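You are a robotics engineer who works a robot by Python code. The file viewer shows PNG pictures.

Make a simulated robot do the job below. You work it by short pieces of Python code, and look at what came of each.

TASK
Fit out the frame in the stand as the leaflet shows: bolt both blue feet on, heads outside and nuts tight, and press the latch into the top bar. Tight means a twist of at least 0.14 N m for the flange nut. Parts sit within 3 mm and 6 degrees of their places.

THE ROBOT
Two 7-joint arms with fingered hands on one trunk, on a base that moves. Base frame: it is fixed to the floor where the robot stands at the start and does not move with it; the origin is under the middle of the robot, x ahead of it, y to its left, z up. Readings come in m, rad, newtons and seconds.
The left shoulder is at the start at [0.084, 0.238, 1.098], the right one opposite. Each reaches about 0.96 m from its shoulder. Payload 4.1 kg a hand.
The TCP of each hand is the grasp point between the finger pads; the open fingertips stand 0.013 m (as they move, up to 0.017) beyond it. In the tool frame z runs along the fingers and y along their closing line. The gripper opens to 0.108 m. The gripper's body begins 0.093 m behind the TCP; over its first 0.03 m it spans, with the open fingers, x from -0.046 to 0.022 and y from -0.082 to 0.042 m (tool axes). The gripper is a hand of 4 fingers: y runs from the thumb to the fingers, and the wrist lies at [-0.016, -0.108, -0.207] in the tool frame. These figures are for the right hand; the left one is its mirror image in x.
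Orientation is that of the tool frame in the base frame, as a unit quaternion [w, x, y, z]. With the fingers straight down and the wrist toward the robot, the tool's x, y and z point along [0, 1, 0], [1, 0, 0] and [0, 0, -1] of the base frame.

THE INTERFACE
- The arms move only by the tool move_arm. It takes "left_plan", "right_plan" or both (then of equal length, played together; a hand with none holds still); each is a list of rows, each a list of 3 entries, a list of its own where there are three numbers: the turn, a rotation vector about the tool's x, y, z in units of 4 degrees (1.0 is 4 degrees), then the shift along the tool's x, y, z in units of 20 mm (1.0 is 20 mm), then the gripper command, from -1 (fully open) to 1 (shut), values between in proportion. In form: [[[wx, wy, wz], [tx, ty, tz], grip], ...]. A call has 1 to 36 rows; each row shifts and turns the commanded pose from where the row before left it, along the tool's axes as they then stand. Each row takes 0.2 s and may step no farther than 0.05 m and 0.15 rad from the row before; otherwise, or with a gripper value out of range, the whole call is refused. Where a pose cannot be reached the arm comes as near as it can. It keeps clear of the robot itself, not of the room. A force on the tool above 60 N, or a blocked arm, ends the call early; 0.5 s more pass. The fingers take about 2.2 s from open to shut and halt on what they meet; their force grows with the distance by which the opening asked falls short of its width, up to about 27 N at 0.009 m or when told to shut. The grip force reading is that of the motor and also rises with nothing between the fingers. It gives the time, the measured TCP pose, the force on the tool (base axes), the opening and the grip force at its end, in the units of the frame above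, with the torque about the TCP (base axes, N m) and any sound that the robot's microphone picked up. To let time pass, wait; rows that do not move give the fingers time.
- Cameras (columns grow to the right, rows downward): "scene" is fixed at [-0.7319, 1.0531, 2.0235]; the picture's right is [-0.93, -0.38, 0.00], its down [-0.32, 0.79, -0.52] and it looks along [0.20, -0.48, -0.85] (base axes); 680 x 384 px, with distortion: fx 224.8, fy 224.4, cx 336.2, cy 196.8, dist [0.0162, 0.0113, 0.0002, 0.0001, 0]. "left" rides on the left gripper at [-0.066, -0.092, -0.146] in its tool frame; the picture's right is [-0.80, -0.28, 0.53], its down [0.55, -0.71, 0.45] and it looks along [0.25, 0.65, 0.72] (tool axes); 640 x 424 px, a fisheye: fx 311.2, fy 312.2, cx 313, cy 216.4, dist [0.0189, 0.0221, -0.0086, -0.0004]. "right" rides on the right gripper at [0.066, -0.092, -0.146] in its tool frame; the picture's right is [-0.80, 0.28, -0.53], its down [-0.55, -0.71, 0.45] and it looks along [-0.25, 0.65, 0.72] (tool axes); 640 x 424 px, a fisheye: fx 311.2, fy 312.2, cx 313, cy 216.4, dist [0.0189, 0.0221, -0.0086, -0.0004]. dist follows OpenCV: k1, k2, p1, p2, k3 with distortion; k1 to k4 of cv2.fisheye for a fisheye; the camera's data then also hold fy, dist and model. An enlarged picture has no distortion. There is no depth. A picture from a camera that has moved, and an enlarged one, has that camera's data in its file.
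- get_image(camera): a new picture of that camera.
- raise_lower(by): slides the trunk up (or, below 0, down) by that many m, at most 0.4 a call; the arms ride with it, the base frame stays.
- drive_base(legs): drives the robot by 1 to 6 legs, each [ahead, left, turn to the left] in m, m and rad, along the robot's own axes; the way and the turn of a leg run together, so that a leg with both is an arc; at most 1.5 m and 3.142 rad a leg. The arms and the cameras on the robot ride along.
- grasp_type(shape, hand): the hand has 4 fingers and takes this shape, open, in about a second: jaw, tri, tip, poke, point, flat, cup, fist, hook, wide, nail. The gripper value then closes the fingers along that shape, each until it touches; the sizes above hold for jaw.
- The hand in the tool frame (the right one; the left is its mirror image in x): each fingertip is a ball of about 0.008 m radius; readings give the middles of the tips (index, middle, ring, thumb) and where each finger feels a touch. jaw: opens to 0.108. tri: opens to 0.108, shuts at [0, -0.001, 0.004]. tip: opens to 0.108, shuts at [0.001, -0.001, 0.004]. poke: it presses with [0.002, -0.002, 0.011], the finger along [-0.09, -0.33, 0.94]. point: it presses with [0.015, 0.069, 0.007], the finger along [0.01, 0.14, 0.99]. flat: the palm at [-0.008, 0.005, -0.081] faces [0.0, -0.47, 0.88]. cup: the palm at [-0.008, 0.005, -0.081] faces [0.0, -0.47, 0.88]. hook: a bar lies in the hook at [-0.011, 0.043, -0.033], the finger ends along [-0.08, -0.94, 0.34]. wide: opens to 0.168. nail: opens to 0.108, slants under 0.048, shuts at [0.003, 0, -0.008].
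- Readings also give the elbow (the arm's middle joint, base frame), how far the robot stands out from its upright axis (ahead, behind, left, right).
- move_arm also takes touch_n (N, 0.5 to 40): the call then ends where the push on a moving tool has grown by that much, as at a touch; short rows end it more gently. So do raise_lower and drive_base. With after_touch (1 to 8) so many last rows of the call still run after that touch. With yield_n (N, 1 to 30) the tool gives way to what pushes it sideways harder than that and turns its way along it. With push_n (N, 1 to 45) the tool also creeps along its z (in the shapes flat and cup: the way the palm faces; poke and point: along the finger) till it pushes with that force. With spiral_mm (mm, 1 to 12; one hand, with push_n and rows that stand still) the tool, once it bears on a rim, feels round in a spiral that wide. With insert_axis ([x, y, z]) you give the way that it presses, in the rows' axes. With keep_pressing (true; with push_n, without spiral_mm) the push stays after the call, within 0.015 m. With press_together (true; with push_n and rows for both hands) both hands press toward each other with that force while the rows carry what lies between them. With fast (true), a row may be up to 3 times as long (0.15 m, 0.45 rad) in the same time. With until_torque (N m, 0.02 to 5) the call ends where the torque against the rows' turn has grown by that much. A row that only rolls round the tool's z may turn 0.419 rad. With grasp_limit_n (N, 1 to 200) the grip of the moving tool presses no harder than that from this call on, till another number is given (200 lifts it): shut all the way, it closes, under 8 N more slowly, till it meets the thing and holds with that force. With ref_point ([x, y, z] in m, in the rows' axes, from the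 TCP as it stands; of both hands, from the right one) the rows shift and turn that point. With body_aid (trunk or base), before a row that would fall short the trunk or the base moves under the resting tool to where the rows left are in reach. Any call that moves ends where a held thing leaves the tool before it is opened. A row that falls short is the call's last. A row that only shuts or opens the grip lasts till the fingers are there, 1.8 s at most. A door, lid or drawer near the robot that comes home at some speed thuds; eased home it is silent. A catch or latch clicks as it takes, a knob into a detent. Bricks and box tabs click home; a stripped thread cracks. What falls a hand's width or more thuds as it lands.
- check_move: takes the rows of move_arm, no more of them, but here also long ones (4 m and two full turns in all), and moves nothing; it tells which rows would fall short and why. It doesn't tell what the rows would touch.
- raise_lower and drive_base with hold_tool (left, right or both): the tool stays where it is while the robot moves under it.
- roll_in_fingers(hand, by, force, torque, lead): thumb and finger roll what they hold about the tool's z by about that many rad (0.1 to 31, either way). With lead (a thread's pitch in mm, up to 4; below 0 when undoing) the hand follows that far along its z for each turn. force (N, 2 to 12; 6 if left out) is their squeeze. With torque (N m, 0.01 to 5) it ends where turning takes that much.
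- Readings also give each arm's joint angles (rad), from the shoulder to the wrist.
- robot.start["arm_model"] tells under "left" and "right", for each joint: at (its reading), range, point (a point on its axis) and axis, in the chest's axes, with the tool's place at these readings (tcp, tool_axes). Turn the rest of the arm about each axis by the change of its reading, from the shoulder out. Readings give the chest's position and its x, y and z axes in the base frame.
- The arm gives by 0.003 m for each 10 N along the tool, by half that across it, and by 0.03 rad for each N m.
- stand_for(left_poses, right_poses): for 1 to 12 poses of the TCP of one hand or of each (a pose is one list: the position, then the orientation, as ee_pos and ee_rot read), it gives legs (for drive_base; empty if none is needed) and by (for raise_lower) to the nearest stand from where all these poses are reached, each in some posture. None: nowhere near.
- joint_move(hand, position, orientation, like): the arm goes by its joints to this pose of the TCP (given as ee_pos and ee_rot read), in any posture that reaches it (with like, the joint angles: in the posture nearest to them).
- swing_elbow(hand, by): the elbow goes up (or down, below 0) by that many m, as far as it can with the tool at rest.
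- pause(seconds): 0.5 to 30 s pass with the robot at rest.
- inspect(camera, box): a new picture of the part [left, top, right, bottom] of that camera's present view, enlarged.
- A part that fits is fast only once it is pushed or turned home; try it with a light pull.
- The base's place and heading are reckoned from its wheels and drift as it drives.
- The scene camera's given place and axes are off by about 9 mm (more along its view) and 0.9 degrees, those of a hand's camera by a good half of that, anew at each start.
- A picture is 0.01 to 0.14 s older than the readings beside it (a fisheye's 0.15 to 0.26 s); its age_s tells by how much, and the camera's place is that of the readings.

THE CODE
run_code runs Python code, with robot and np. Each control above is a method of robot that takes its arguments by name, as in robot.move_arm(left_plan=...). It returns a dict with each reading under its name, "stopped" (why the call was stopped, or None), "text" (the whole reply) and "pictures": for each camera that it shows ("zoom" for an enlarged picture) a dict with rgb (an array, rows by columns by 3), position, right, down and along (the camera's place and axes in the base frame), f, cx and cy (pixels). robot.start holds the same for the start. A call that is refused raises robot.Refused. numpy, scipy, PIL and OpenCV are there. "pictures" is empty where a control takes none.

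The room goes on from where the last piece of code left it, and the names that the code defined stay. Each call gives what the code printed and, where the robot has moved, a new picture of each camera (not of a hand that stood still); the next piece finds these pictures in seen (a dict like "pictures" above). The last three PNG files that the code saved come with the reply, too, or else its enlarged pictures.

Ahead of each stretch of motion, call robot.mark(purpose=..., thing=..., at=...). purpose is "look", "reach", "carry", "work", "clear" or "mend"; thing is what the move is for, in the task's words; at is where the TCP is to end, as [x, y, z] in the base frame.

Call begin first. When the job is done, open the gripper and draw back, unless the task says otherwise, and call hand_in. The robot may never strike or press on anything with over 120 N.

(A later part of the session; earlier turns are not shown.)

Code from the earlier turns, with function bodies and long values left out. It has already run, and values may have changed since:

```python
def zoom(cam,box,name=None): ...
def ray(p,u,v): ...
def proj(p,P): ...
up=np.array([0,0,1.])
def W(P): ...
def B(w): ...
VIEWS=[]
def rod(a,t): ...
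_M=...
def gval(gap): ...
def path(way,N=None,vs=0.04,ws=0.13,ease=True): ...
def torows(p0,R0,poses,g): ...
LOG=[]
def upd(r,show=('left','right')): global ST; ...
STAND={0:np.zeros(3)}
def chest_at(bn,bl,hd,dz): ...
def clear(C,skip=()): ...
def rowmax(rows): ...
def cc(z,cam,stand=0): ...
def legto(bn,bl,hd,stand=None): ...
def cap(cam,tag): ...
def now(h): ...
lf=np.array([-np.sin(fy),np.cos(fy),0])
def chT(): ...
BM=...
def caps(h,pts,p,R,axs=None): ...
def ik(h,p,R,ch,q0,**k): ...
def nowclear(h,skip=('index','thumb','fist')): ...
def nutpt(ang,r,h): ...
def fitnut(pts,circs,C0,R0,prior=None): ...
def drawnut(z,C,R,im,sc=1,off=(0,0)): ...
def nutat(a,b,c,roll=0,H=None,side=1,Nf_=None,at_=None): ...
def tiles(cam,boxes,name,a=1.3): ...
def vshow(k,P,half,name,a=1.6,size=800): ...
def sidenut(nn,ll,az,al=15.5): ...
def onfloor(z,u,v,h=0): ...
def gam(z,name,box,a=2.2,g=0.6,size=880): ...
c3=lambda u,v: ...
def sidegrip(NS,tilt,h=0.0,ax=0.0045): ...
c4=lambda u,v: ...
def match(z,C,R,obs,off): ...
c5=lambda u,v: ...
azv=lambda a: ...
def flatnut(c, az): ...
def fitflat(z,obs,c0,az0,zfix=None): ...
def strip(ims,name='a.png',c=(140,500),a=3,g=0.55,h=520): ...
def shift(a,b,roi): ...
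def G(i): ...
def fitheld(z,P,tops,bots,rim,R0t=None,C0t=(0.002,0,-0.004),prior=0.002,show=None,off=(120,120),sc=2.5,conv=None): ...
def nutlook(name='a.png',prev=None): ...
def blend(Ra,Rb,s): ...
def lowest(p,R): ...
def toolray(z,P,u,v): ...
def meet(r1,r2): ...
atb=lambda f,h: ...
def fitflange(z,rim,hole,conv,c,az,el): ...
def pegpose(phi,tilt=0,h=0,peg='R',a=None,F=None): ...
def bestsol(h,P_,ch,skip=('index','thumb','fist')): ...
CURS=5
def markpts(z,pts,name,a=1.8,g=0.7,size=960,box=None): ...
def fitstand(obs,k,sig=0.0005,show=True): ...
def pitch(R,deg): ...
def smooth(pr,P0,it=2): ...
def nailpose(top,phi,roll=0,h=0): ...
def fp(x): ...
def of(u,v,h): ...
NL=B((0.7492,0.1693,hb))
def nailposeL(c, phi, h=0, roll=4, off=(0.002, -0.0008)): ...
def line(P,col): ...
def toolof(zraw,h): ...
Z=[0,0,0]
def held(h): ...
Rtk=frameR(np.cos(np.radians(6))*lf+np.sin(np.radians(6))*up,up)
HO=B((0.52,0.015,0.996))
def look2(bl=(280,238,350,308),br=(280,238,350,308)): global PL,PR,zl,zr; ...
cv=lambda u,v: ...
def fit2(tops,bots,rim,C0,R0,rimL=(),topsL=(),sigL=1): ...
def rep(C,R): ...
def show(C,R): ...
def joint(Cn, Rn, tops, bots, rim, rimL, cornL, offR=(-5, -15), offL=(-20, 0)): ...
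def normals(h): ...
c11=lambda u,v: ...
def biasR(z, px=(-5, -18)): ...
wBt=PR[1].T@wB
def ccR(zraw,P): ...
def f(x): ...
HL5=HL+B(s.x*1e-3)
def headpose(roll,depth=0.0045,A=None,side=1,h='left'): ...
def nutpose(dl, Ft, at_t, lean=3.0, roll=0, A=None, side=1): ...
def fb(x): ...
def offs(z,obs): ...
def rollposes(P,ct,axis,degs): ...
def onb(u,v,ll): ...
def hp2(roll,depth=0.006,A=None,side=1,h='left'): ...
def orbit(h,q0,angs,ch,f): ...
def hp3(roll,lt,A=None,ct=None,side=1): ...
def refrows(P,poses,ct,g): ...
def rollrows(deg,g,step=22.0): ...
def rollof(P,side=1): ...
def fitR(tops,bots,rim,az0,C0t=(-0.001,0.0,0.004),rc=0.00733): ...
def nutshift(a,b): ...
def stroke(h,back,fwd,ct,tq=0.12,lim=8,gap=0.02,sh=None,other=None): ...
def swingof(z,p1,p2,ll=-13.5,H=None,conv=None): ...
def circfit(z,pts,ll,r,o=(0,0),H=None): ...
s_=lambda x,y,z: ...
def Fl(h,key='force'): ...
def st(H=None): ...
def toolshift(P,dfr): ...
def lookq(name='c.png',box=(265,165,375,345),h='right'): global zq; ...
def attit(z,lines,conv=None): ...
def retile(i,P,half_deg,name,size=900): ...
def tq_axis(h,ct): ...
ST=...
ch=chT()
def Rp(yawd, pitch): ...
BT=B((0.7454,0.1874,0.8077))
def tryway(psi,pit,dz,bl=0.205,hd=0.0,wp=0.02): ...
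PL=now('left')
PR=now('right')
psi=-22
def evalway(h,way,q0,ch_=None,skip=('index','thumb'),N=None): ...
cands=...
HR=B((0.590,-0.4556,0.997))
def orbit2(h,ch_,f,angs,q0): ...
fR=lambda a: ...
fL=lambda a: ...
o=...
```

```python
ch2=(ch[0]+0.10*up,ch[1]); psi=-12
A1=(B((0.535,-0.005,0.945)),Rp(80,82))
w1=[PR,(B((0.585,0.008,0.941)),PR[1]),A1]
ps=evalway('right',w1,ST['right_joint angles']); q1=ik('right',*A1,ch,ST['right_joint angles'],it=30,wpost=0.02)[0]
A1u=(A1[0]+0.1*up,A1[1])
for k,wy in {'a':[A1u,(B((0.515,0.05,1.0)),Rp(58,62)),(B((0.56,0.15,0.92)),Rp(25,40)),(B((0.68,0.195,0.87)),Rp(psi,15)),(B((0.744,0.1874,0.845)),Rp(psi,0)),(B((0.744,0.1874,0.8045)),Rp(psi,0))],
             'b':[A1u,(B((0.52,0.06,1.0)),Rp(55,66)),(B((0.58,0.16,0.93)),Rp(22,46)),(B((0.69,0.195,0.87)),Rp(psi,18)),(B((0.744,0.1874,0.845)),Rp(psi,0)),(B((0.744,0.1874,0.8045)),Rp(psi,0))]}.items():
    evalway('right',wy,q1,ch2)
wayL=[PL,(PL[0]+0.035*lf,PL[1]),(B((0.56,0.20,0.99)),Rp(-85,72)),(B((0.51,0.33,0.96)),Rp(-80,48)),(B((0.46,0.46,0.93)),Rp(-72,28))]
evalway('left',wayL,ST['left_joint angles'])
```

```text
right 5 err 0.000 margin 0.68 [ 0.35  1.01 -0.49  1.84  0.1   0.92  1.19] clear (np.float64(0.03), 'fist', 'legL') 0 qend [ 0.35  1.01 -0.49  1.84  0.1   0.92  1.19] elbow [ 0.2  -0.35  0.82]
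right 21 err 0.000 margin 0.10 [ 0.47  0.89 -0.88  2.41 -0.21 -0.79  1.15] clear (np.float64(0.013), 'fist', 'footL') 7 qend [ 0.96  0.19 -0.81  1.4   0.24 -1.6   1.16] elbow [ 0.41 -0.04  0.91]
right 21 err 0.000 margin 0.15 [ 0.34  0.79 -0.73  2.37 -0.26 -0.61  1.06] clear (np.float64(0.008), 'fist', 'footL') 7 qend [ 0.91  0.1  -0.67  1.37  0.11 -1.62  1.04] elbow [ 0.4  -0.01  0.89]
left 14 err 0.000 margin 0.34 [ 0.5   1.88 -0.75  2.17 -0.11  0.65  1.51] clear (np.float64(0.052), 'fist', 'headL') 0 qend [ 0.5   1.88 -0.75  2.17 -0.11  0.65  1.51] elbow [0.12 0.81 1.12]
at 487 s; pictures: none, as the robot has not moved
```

```python
PL=now('left'); PR=now('right')
def base_of(P):  # true frame -> reported base frame
    S=STAND[CURS]; return (rod(up,-S[2])@(np.array(P)-np.array([S[0],S[1],0]))).round(4).tolist()
A1=(B((0.53,-0.008,0.945)),Rp(80,82))
pl=[PL]+path([PL,(PL[0]+0.035*lf,PL[1])],N=2,ease=False)+smooth(path(wayL[1:],N=11),wayL[1],1)
pr=path([PR,(PR[0]-0.016*lf,PR[1])],N=3,ease=False)+path([(PR[0]-0.016*lf,PR[1]),A1],N=6); pr=pr+[pr[-1]]*(len(pl)-len(pr))
rl=torows(*PL,pl,gval(0.03)); rr=torows(*PR,pr,gval(0.01)); print(rowmax(rl),rowmax(rr))
robot.mark(purpose='clear',thing='blue foot',at=base_of(pl[-1][0]))
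r=upd(robot.move_arm(left_plan=rl,right_plan=rr))
if not r['stopped']:
    robot.mark(purpose='reach',thing='bolt',at=base_of(B((0.744,0.1874,0.8045))))
    r=upd(robot.raise_lower(by=0.10))
    r=upd(robot.grasp_type(shape='tri',hand='right'),show=())
lookq(box=(230,150,430,350))
```

```text
(np.float64(0.12881214534442734), np.float64(0.03963450625982386)) (np.float64(0.058789042803463185), np.float64(0.013737177060005133))
t 491.2 stopped: None
left W [0.4302 0.4637 0.9283] F(W) [ 0.0266  0.5092 -0.1   ] T(W) [ 0.0315  0.0023 -0.01  ] gap 0.0316 gf 0.1 elbowW [0.0845 0.8063 1.1232] q [0.44, 1.892, -0.696, 2.192, -0.087, 0.632, 1.485]
right W [0.5128 0.0058 0.9431] F(W) [-0.0494 -0.1938  0.1   ] T(W) [-0.0388  0.0099  0.    ] gap 0.01 gf 0.2 elbowW [ 0.1815 -0.3463  0.8151] q [0.321, 1.004, -0.471, 1.857, 0.087, 0.906, 1.192]
  > left joints allow a turn about the tool's z of: [5.061, -0.698]
  > right joints allow a turn about the tool's z of: [4.189, -5.236]
t 492.9 stopped: None
left W [0.4307 0.4652 1.0267] F(W) [0.9253 0.7961 0.9   ] T(W) [-0.0048  0.0219  0.    ] gap 0.0316 gf 0.0 elbowW [0.0827 0.8073 1.2194] q [0.375, 1.885, -0.63, 2.187, -0.096, 0.635, 1.492]
right W [0.513  0.0053 1.0439] F(W) [-0.5339 -0.0703 -0.5   ] T(W) [-0.0146 -0.0169  0.01  ] gap 0.01 gf 0.1 elbowW [ 0.1852 -0.343   0.919 ] q [0.323, 1.007, -0.476, 1.857, 0.093, 0.908, 1.185]
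t 493.8 stopped: None
at 494 s; pictures: scene, right, left, c.png
```

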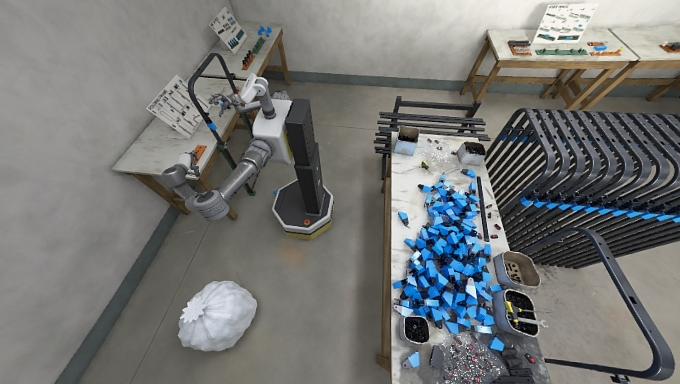

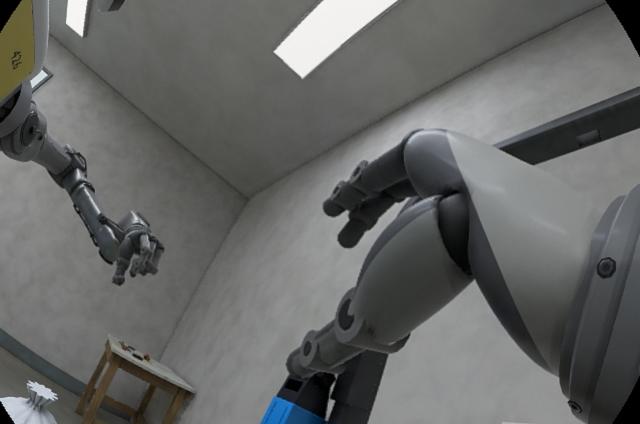

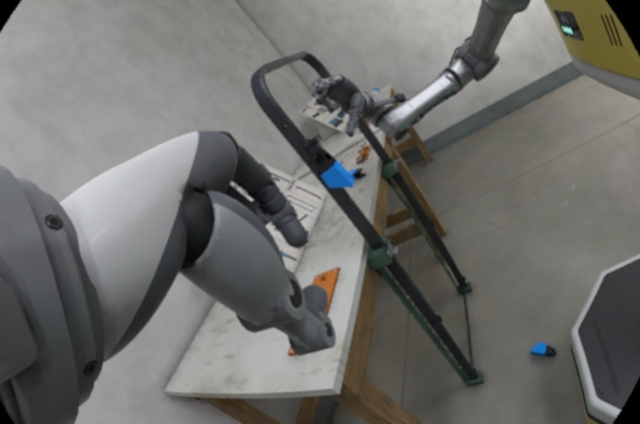

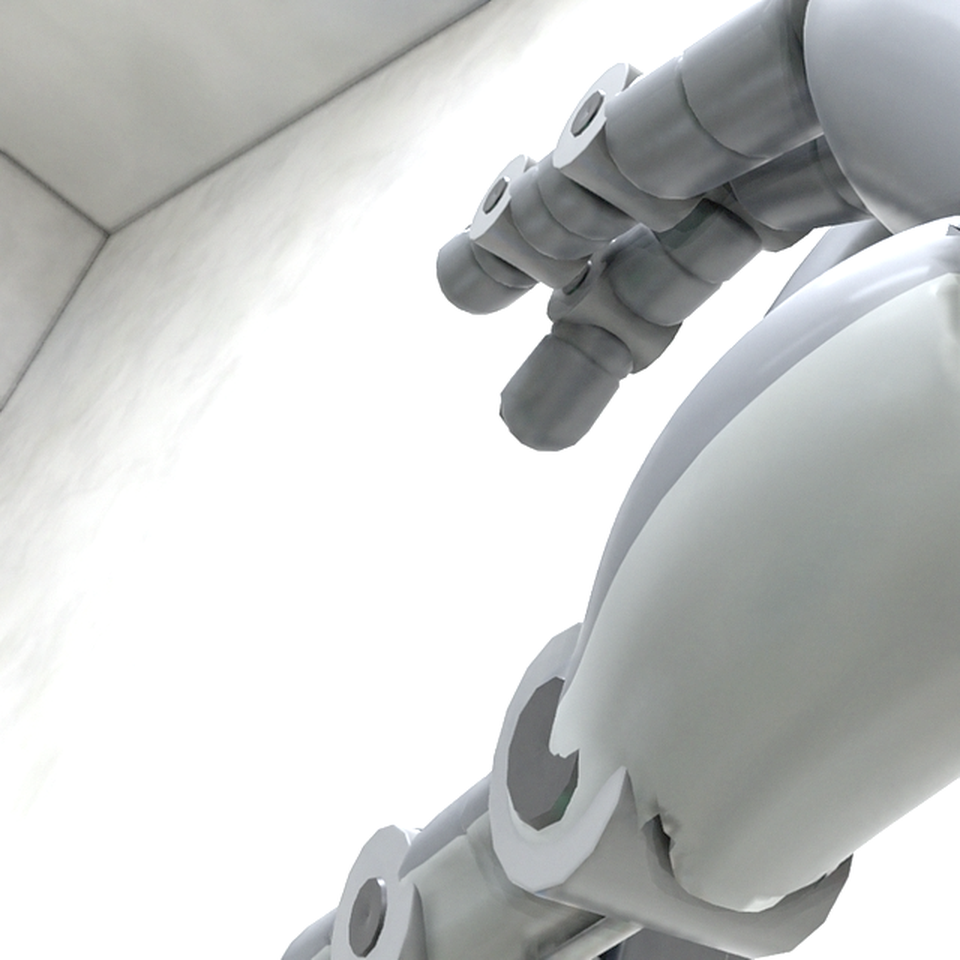

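```python
PR=now('right'); ch=chT(); psi=-12
wy=[PR,(B((0.508,0.055,1.005)),Rp(58,63)),(B((0.55,0.155,0.925)),Rp(25,40)),(B((0.66,0.198,0.875)),Rp(psi+4,19)),(B((0.725,0.19,0.85)),Rp(psi,5))]
ps=evalway('right',wy,ST['right_joint angles'],skip=())
rr=torows(*PR,ps,gval(0.035)); print(rowmax(rr)); t_=robot.check_move(right_plan=rr)['text'].split('\n')[0]; print(t_)
if 'short' not in t_:
    r=upd(robot.move_arm(right_plan=rr)); print(nowclear('right'))
    PR=now('right'); pic=robot.get_image(camera='right')['pictures']['right']; u,v=proj(cc(pic,'right',CURS),[BT])[0]; print(u,v)
    zr=zoom('right',(u-50,v-50,u+50,v+50)); gam(zr,'b.png',[0,0,640,640],a=1.8,g=0.6,size=960)
```

```text
right 19 err 0.000 margin 0.08 [ 0.47  0.88 -0.88  2.44 -0.22 -0.82  1.14] clear (np.float64(0.023), 'fist', 'footL') 7 qend [ 0.95  0.2  -0.79  1.55  0.17 -1.7   1.16] elbow [ 0.41 -0.04  0.91]
(np.float64(0.11868132126438674), np.float64(0.02762682350061228))
every row is in reach
t 498.7 stopped: None
left W [0.4312 0.4666 1.0274] F(W) [-0.9937  0.1501 -0.2   ] T(W) [ 0.0072 -0.0122 -0.02  ] gap 0.0316 gf 0.0 elbowW [0.0842 0.8062 1.2195] q [0.377, 1.885, -0.63, 2.19, -0.099, 0.63, 1.497]
right W [0.7036 0.2024 0.8486] F(W) [-0.4617 -0.1919  0.    ] T(W) [ 0.0072 -0.0122  0.01  ] gap 0.036 gf 0.1 elbowW [ 0.3924 -0.0473  0.9103] q [0.955, 0.229, -0.819, 1.574, 0.185, -1.71, 1.19]
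  > right joints allow a turn about the tool's z of: [1.047, -2.618]
(np.float64(0.035), 'elbow', 'footL')
294.34144430096444 272.10707158620926
at 499 s; pictures: scene, right, b.png
```

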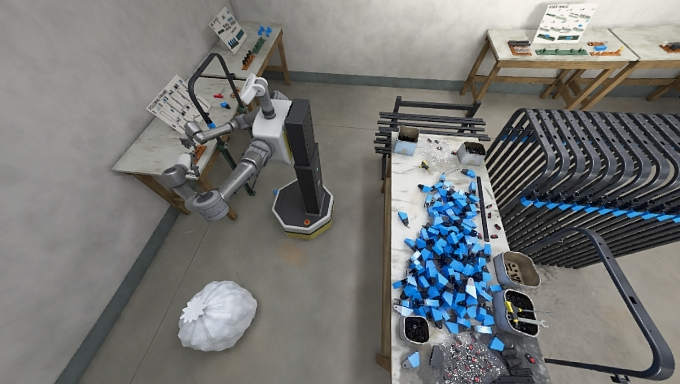

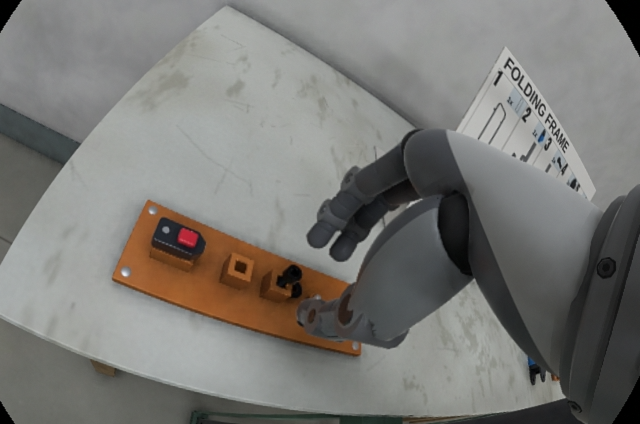

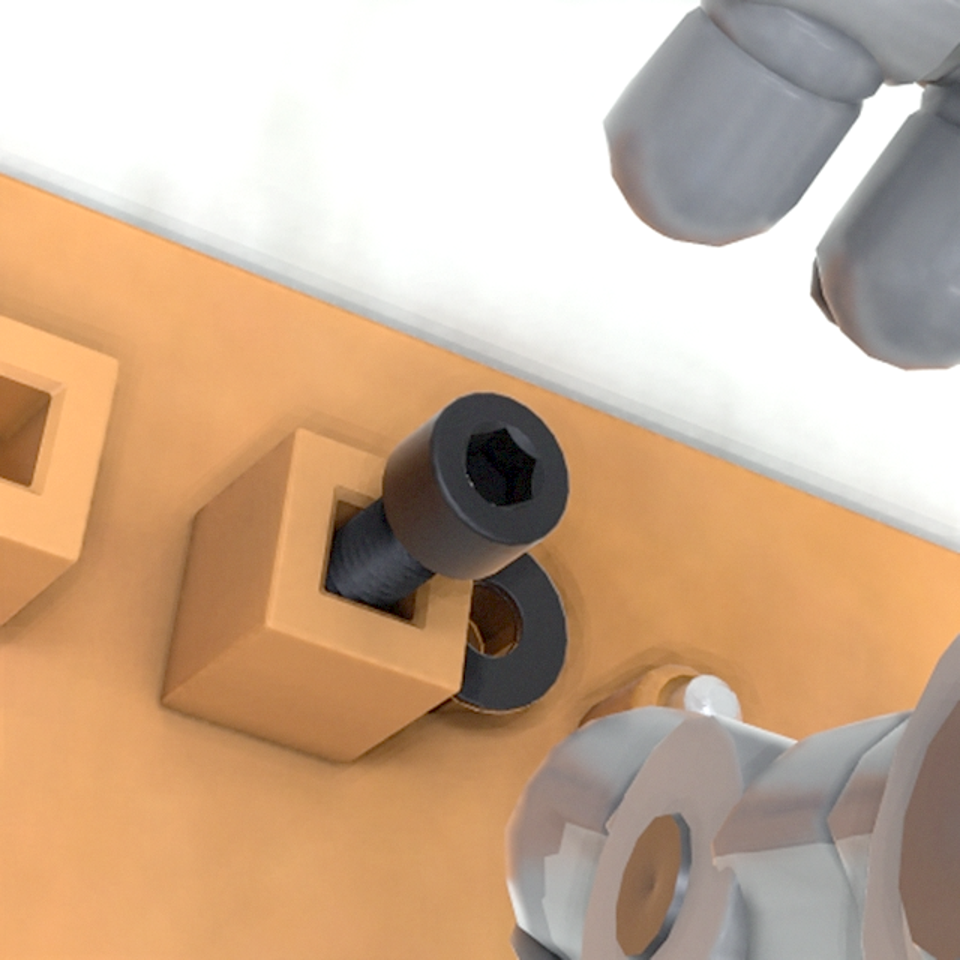

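```python
for q_ in (cc(zr,'right',CURS),ccR(zr,PR)):
    o,d=ray(q_,*cv(501,463)); X=o+d*(0.8077-o[2])/d[2]; print(W(X).round(4),'nut',W((lambda o,d:o+d*(0.7757-o[2])/d[2])(*ray(q_,*cv(490,627)))).round(4))
print(np.degrees(wBt))
zLatch2=zoom('right',(135,200,225,290)); PLatch2=PR; gam(zLatch2,'a.png',[0,0,640,640],a=1.6,g=0.7,size=960)
i19=cap('right','above bolt B'); print(i19)
for i in range(19,23): e=LOG[i]; print(i,W(e['left_ee_pos']),e['left_finger_gap'],e['left_grip_force'],e['left_ee_rot'])
```

```text
[0.7455 0.1866 0.8077] nut [0.7491 0.1686 0.7757]
[0.7444 0.1861 0.8077] nut [0.7478 0.1681 0.7757]
[ 0.1873 -0.1366  0.1887]
19
19 [0.7403 0.2182 0.8052] 0.0189 0.1 [0.005, 0.614, 0.79, 0.002]
20 [0.7405 0.2183 0.805 ] 0.0038 4.2 [0.005, 0.614, 0.79, 0.002]
21 [0.719  0.2281 0.8977] 0.0035 4.3 [0.121, 0.62, 0.769, -0.093]
22 [0.5838 0.1925 0.9833] 0.0027 4.3 [0.459, 0.533, 0.616, -0.356]
at 499 s; pictures: a.png
```

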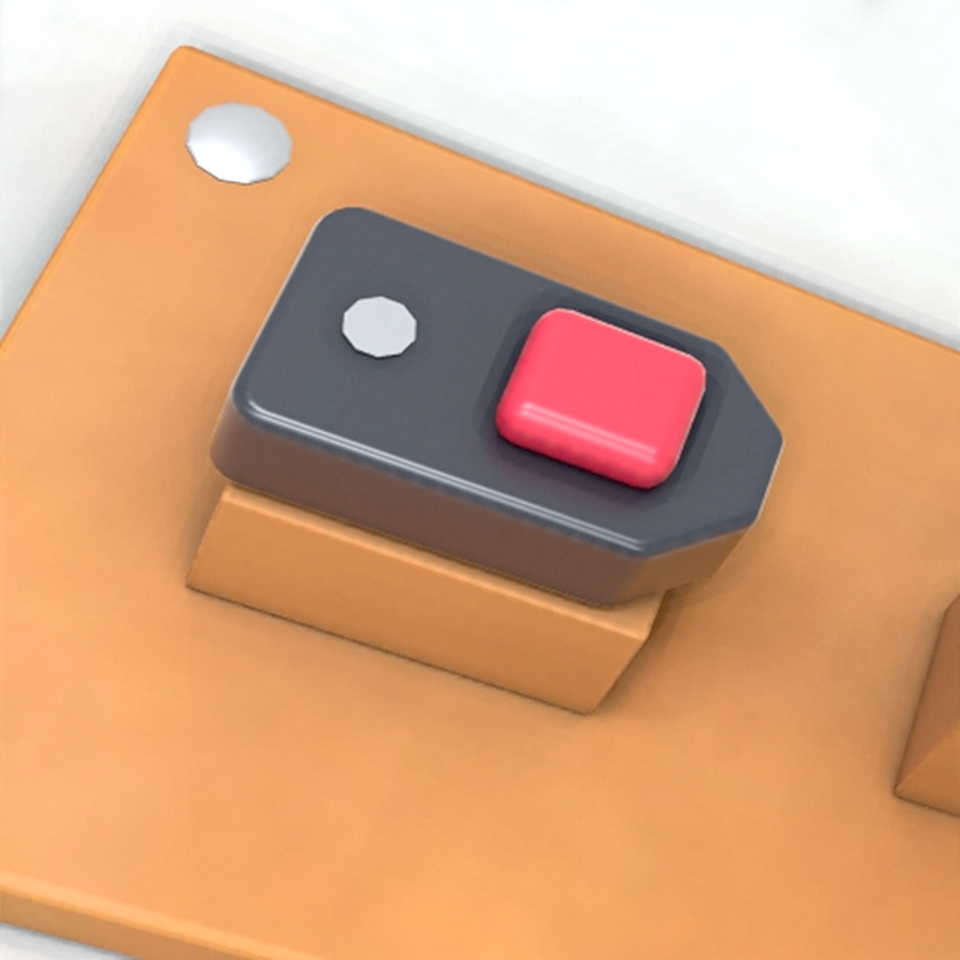

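```python
BT=B((0.7449,0.1863,0.8077)); Rg=Rp(psi,0); tg=BT-0.0032*up-Rg@np.array([0,0.0017,0])
ps=smooth(path([PR,(tg+0.024*up,Rg),(tg,Rg)],N=7),PR,1)
gs=[gval(x) for x in (0.033,0.03,0.027,0.024,0.021,0.02,0.02)]
robot.mark(purpose='reach',thing='bolt',at=base_of(tg))
r=upd(robot.move_arm(right_plan=torows(*PR,ps,gs)),show=('right',)); print(nowclear('right'))
PR=now('right'); print((PR[1].T@(BT-PR[0])*1000).round(1))
zr=zoom('right',(270,225,370,325)); gam(zr,'b.png',[0,0,640,640],a=1.8,g=0.6,size=960)
```

```text
t 500.6 stopped: None
right W [0.724  0.1995 0.8045] F(W) [-0.0285 -0.9215  0.4   ] T(W) [ 0.0097 -0.0025 -0.01  ] gap 0.0192 gf 0.0 elbowW [ 0.3949 -0.0382  0.9099] q [0.958, 0.213, -0.819, 1.419, 0.26, -1.604, 1.169]
  > right joints allow a turn about the tool's z of: [1.222, -2.094]
(np.float64(0.02), 'fore', 'footL')
[-0.5  1.3 -3.6]
at 501 s; pictures: scene, right, b.png
```

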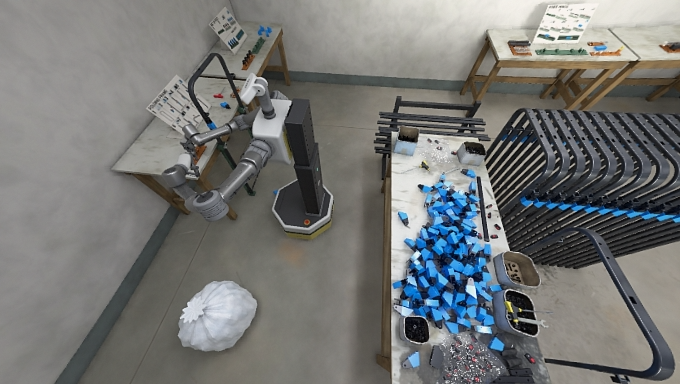

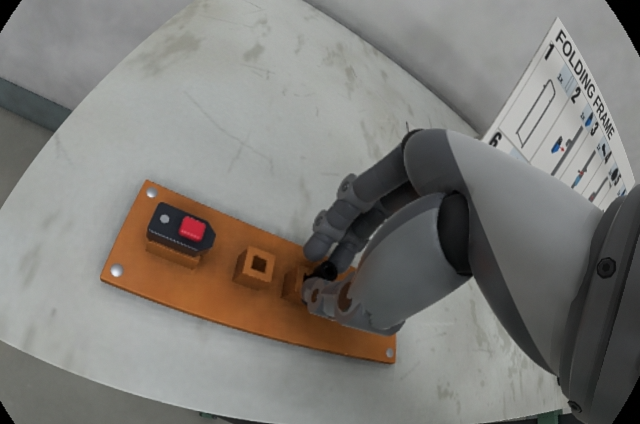

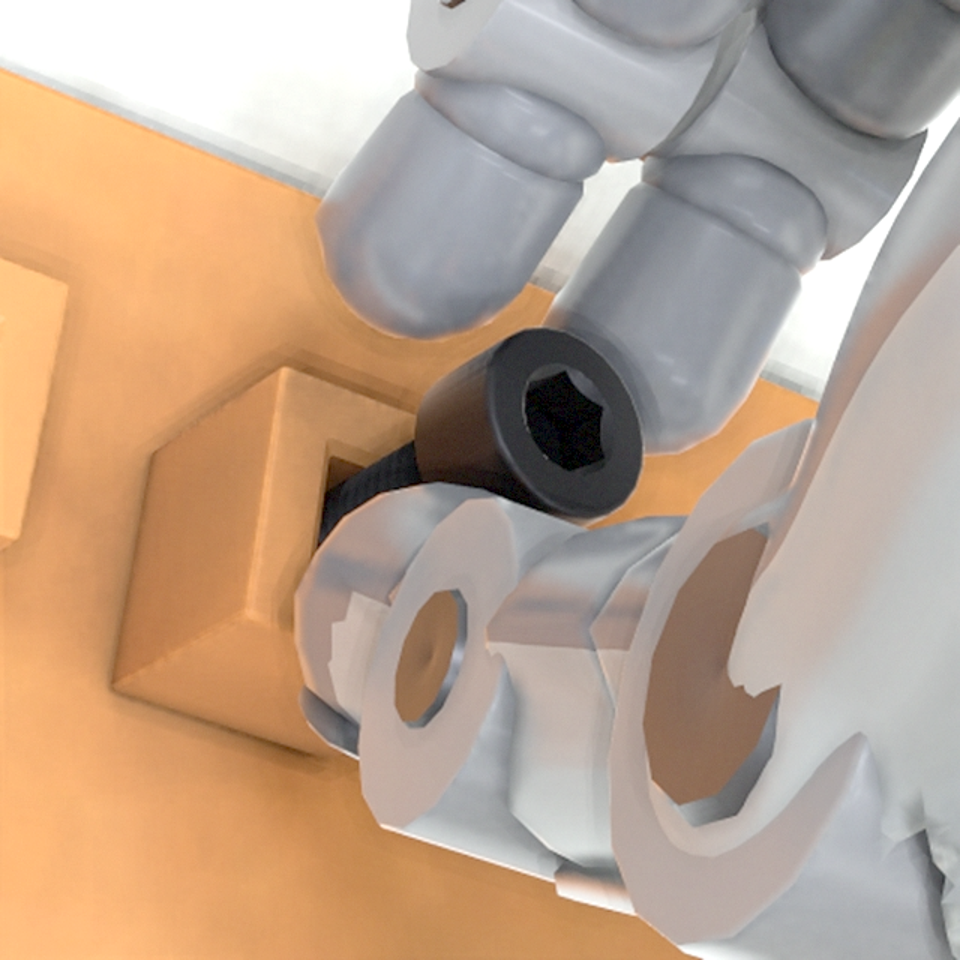

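```python
q_=cc(zr,'right',CURS); o,d=ray(q_,*cv(564,422)); o1=cc(VIEWS[19]['full'],'right',CURS)['position']; X1=B((0.7455,0.1866,0.8077)); d1=(X1-o1)/np.linalg.norm(X1-o1)
for zz in (0.805,0.8077,0.811,0.814): print(zz,W(o+d*(zz-o[2])/d[2]).round(4),W(o1+d1*(zz-o1[2])/d1[2]).round(4),(PR[1].T@(o+d*(zz-o[2])/d[2]-PR[0])*1000).round(1))
tips=np.array(ST['right_fingertips']); print((tips*1000).round(1))
for t in tips[[0,1,3]]: print(((proj(q_,[PR[0]+PR[1]@t])[0]+0.5)*1.5-0.5).round(0))
da=ray(q_,*cv(520,333))[1]; db=ray(q_,*cv(609,512))[1]; print('dia at 0.8077',np.arccos(da@db)*(0.8077-o[2])/d[2])
```

```text
0.805 [0.7476 0.1839 0.805 ] [0.7472 0.1851 0.805 ] [-2.3  4.4 -0.9]
0.8077 [0.746  0.1856 0.8077] [0.7455 0.1866 0.8077] [-0.9  2.6 -3.6]
0.811 [0.7442 0.1877 0.811 ] [0.7434 0.1884 0.811 ] [ 0.8  0.3 -6.9]
0.814 [0.7425 0.1897 0.814 ] [0.7415 0.19   0.814 ] [ 2.3 -1.8 -9.9]
[[  9.2  14.8   3.4]
 [ -9.1  16.    4.5]
 [-26.3  -7.2 -60.4]
 [ -0.9 -14.    1.9]]
[432. 232.]
[636. 358.]
[449. 670.]
dia at 0.8077 0.012696398205287403
at 501 s; pictures: none, as the robot has not moved
```

```python
r=upd(robot.move_arm(right_plan=[[Z,Z,1.0]]*3,grasp_limit_n=6),show=('right',)); print((np.array(ST['right_fingertips'])*1000).round(1))
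zr=zoom('right',(270,225,370,325)); gam(zr,'b.png',[0,0,640,640],a=1.8,g=0.6,size=960)
```

```text
t 502.2 stopped: None
right W [0.7244 0.199  0.804 ] F(W) [ 0.2698  0.6536 -0.3   ] T(W) [ 0.0219  0.0048 -0.01  ] gap 0.0031 gf 4.8 elbowW [ 0.3949 -0.0382  0.9099] q [0.958, 0.213, -0.819, 1.417, 0.26, -1.602, 1.169]
  > right_touch: [[0.0045, 0.0047, 0.0044], [-0.0045, 0.005, 0.0041], -, [0.0008, -0.0061, 0.0021]]
  > right joints allow a turn about the tool's z of: [1.222, -2.094]
[[  9.1   7.7   5. ]
 [ -8.8   8.8   3.8]
 [-26.9  -7.  -66.5]
 [ -0.2 -11.9   3.8]]
at 502 s; pictures: scene, right, b.png
```

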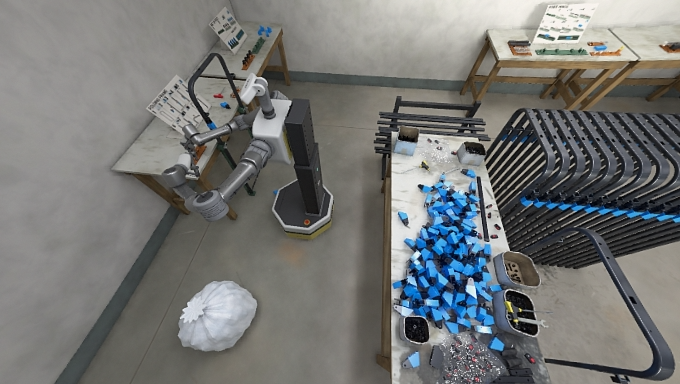

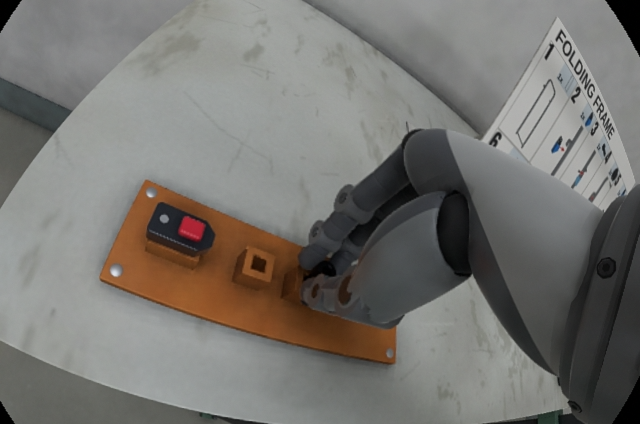

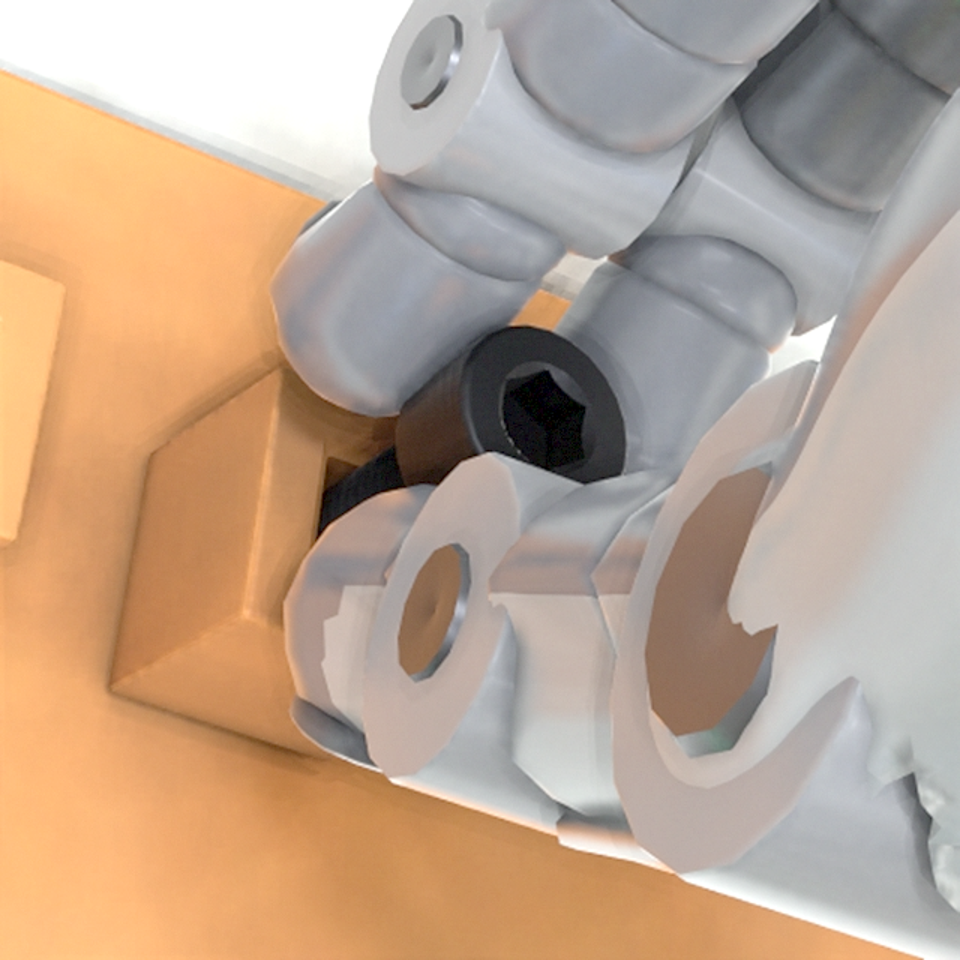

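```python
PR=now('right')
up1=(PR[0]+0.032*up,PR[1])
rows=torows(*PR,path([PR,up1],N=4),1.0)
wy=[up1,(B((0.725,0.19,0.857)),Rp(psi,5)),(B((0.655,0.20,0.885)),Rp(psi+4,19)),(B((0.55,0.16,0.93)),Rp(25,40)),(B((0.50,0.055,1.005)),Rp(58,63)),(B((0.495,-0.04,1.03)),Rp(80,84))]
ps=evalway('right',wy,ST['right_joint angles'],skip=())
rows+=torows(*up1,ps,1.0); print(len(rows),rowmax(rows)); t_=robot.check_move(right_plan=rows)['text'].split('\n')[0]; print(t_)
if 'short' not in t_:
    robot.mark(purpose='carry',thing='bolt',at=base_of(B((0.59,-0.49,0.997))))
    r=upd(robot.move_arm(right_plan=rows),show=('right',))
    zr=zoom('right',(240,235,350,345)); gam(zr,'b.png',[0,0,640,640],a=1.8,g=0.6,size=960)
```

```text
right 20 err 0.000 margin 0.06 [ 0.45  0.87 -0.86  2.45 -0.19 -0.82  1.11] clear (np.float64(0.028), 'elbow', 'footL') 0 qend [ 0.19  1.04 -0.41  1.87  0.12  1.02  1.16] elbow [ 0.15 -0.36  0.92]
24 (np.float64(0.1201369491331568), np.float64(0.03197882934470878))
every row is in reach
t 507.9 stopped: None
right W [ 0.477  -0.0325  1.03  ] F(W) [-0.0931  0.8493 -0.5   ] T(W) [ 0.007  -0.0534  0.01  ] gap 0.0033 gf 5.9 elbowW [ 0.1408 -0.3514  0.9068] q [0.173, 1.012, -0.365, 1.876, 0.072, 1.007, 1.201]
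  > right_touch: [[0.0047, 0.0049, -0.0009], [-0.0058, 0.0055, 0.0017], -, [-0.0006, -0.0032, 0.0013]]
  > right joints allow a turn about the tool's z of: [2.269, -5.236]
at 508 s; pictures: scene, right, b.png
```

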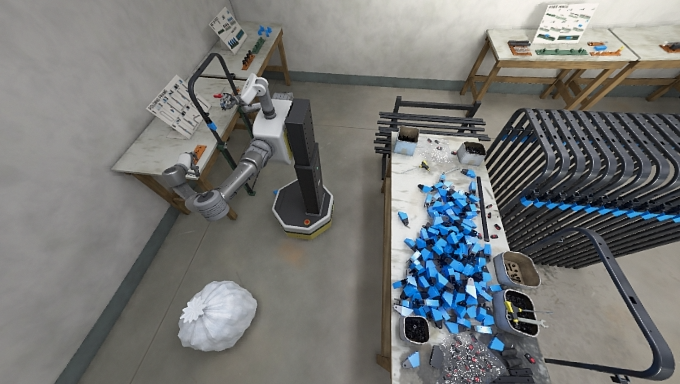

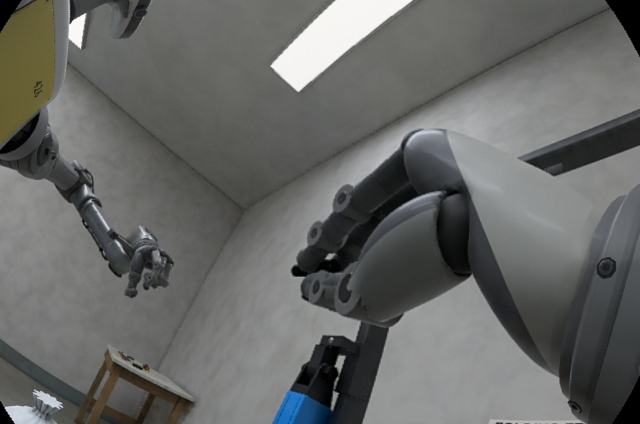

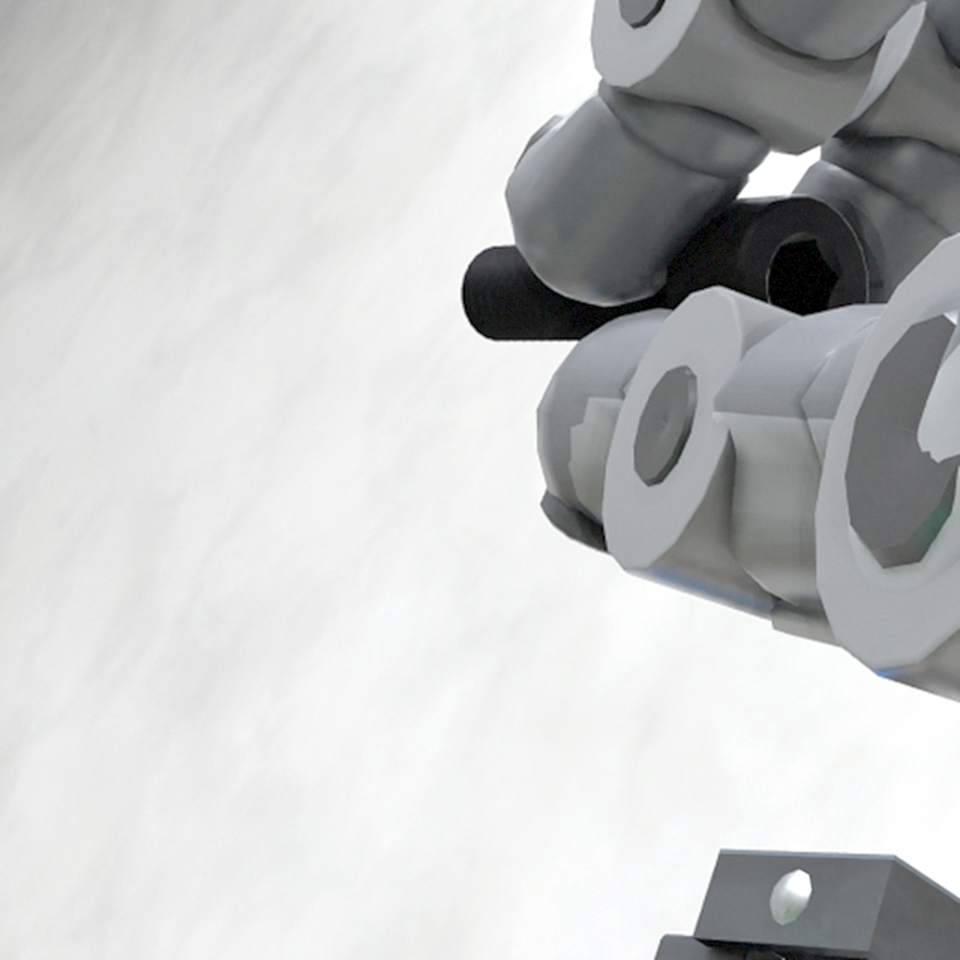

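```python
leg=legto(0.004,-0.36,0); print(leg)
r=upd(robot.drive_base(legs=[leg]))
CURS=6; STAND[6]=STAND[5].copy()
```

```text
[0.006139179157972231, -0.564754125579715, 0.0172158320308739]
t 511.5 stopped: None
left W [ 0.4374 -0.08    1.0286] F(W) [ 0.627 -0.779 -0.1  ] T(W) [0.0049 0.0194 0.01  ] gap 0.0316 gf 0.0 elbowW [0.0867 0.2554 1.2209] q [0.379, 1.885, -0.63, 2.185, -0.098, 0.635, 1.497]
right W [ 0.4972 -0.5756  1.0318] F(W) [-0.0722  0.1216  0.1   ] T(W) [ 0.0144 -0.0243  0.01  ] gap 0.0033 gf 6.2 elbowW [ 0.1656 -0.9009  0.9032] q [0.173, 1.012, -0.365, 1.878, 0.072, 1.004, 1.203]
  > right_touch: [[0.0045, 0.0046, -0.0002], [-0.0055, 0.0066, 0.0016], -, [-0.0002, -0.003, 0.0012]]
at 512 s; pictures: scene, right, left
```

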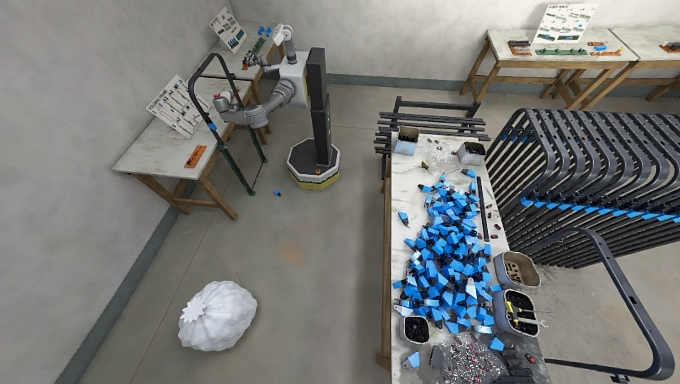

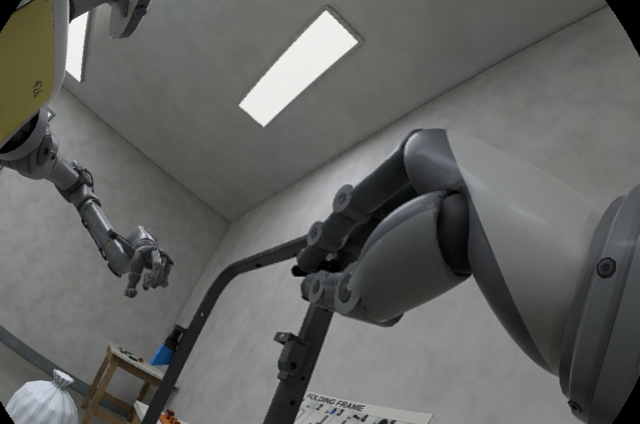

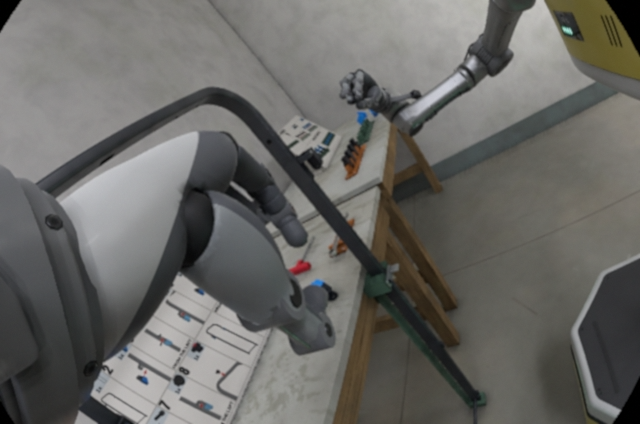

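```python
robot.mark(purpose='reach',thing='blue foot',at=base_of(B((0.742,-0.385,0.775))))
r=upd(robot.grasp_type(shape='tip',hand='left'),show=())
print(BM)
PL=now('left'); PR=now('right')
zRb=zoom('right',(255,315,335,395)); gam(zRb,'b.png',[0,0,640,640],a=2.5,g=0.55,size=960)
zLb=zoom('left',(280,130,340,190)); gam(zLb,'a.png',[0,0,640,640],a=2.5,g=0.55,size=960)
zLf=zoom('left',(285,255,355,325)); gam(zLf,'c.png',[0,0,640,640],a=1.6,g=0.7,size=960)
zRl=zoom('right',(140,310,200,370))
```

```text
t 512.4 stopped: None
  > right_touch: [[0.0051, 0.0048, -0.0013], [-0.0068, 0.0067, 0.0022], -, [-0.0002, -0.0034, 0.001]]
{'hole': (0, 8.15, 0), 'a': (-11.4, -0.9, 31.6), 'c': (16.3, -1.0, 31.6), 'b': (-11.6, -29.2, 31.6), 'ab': (-11.6, -0.9, 22.3), 'bb': (-11.6, -29.2, 22.3), 'db': (12.8, -29.2, 22.3), 'kb': (9.1, 7.9, 23.3), 'kf': (-9.1, 7.9, 23.1), 'sh': (33, -14, -5.1), 'lh': (33, -14.4, -34.4), 'stb': (36.6, -14.8, 35.3), 'stfi': (12.8, -31.9, 35.3), 'stfo': (12.7, -14.5, 35.4), 'sbfi': (12.8, -31.9, -14.4), 'holei': (0, -8.15, 0)}
at 512 s; pictures: scene, left, b.png, a.png, c.png
```

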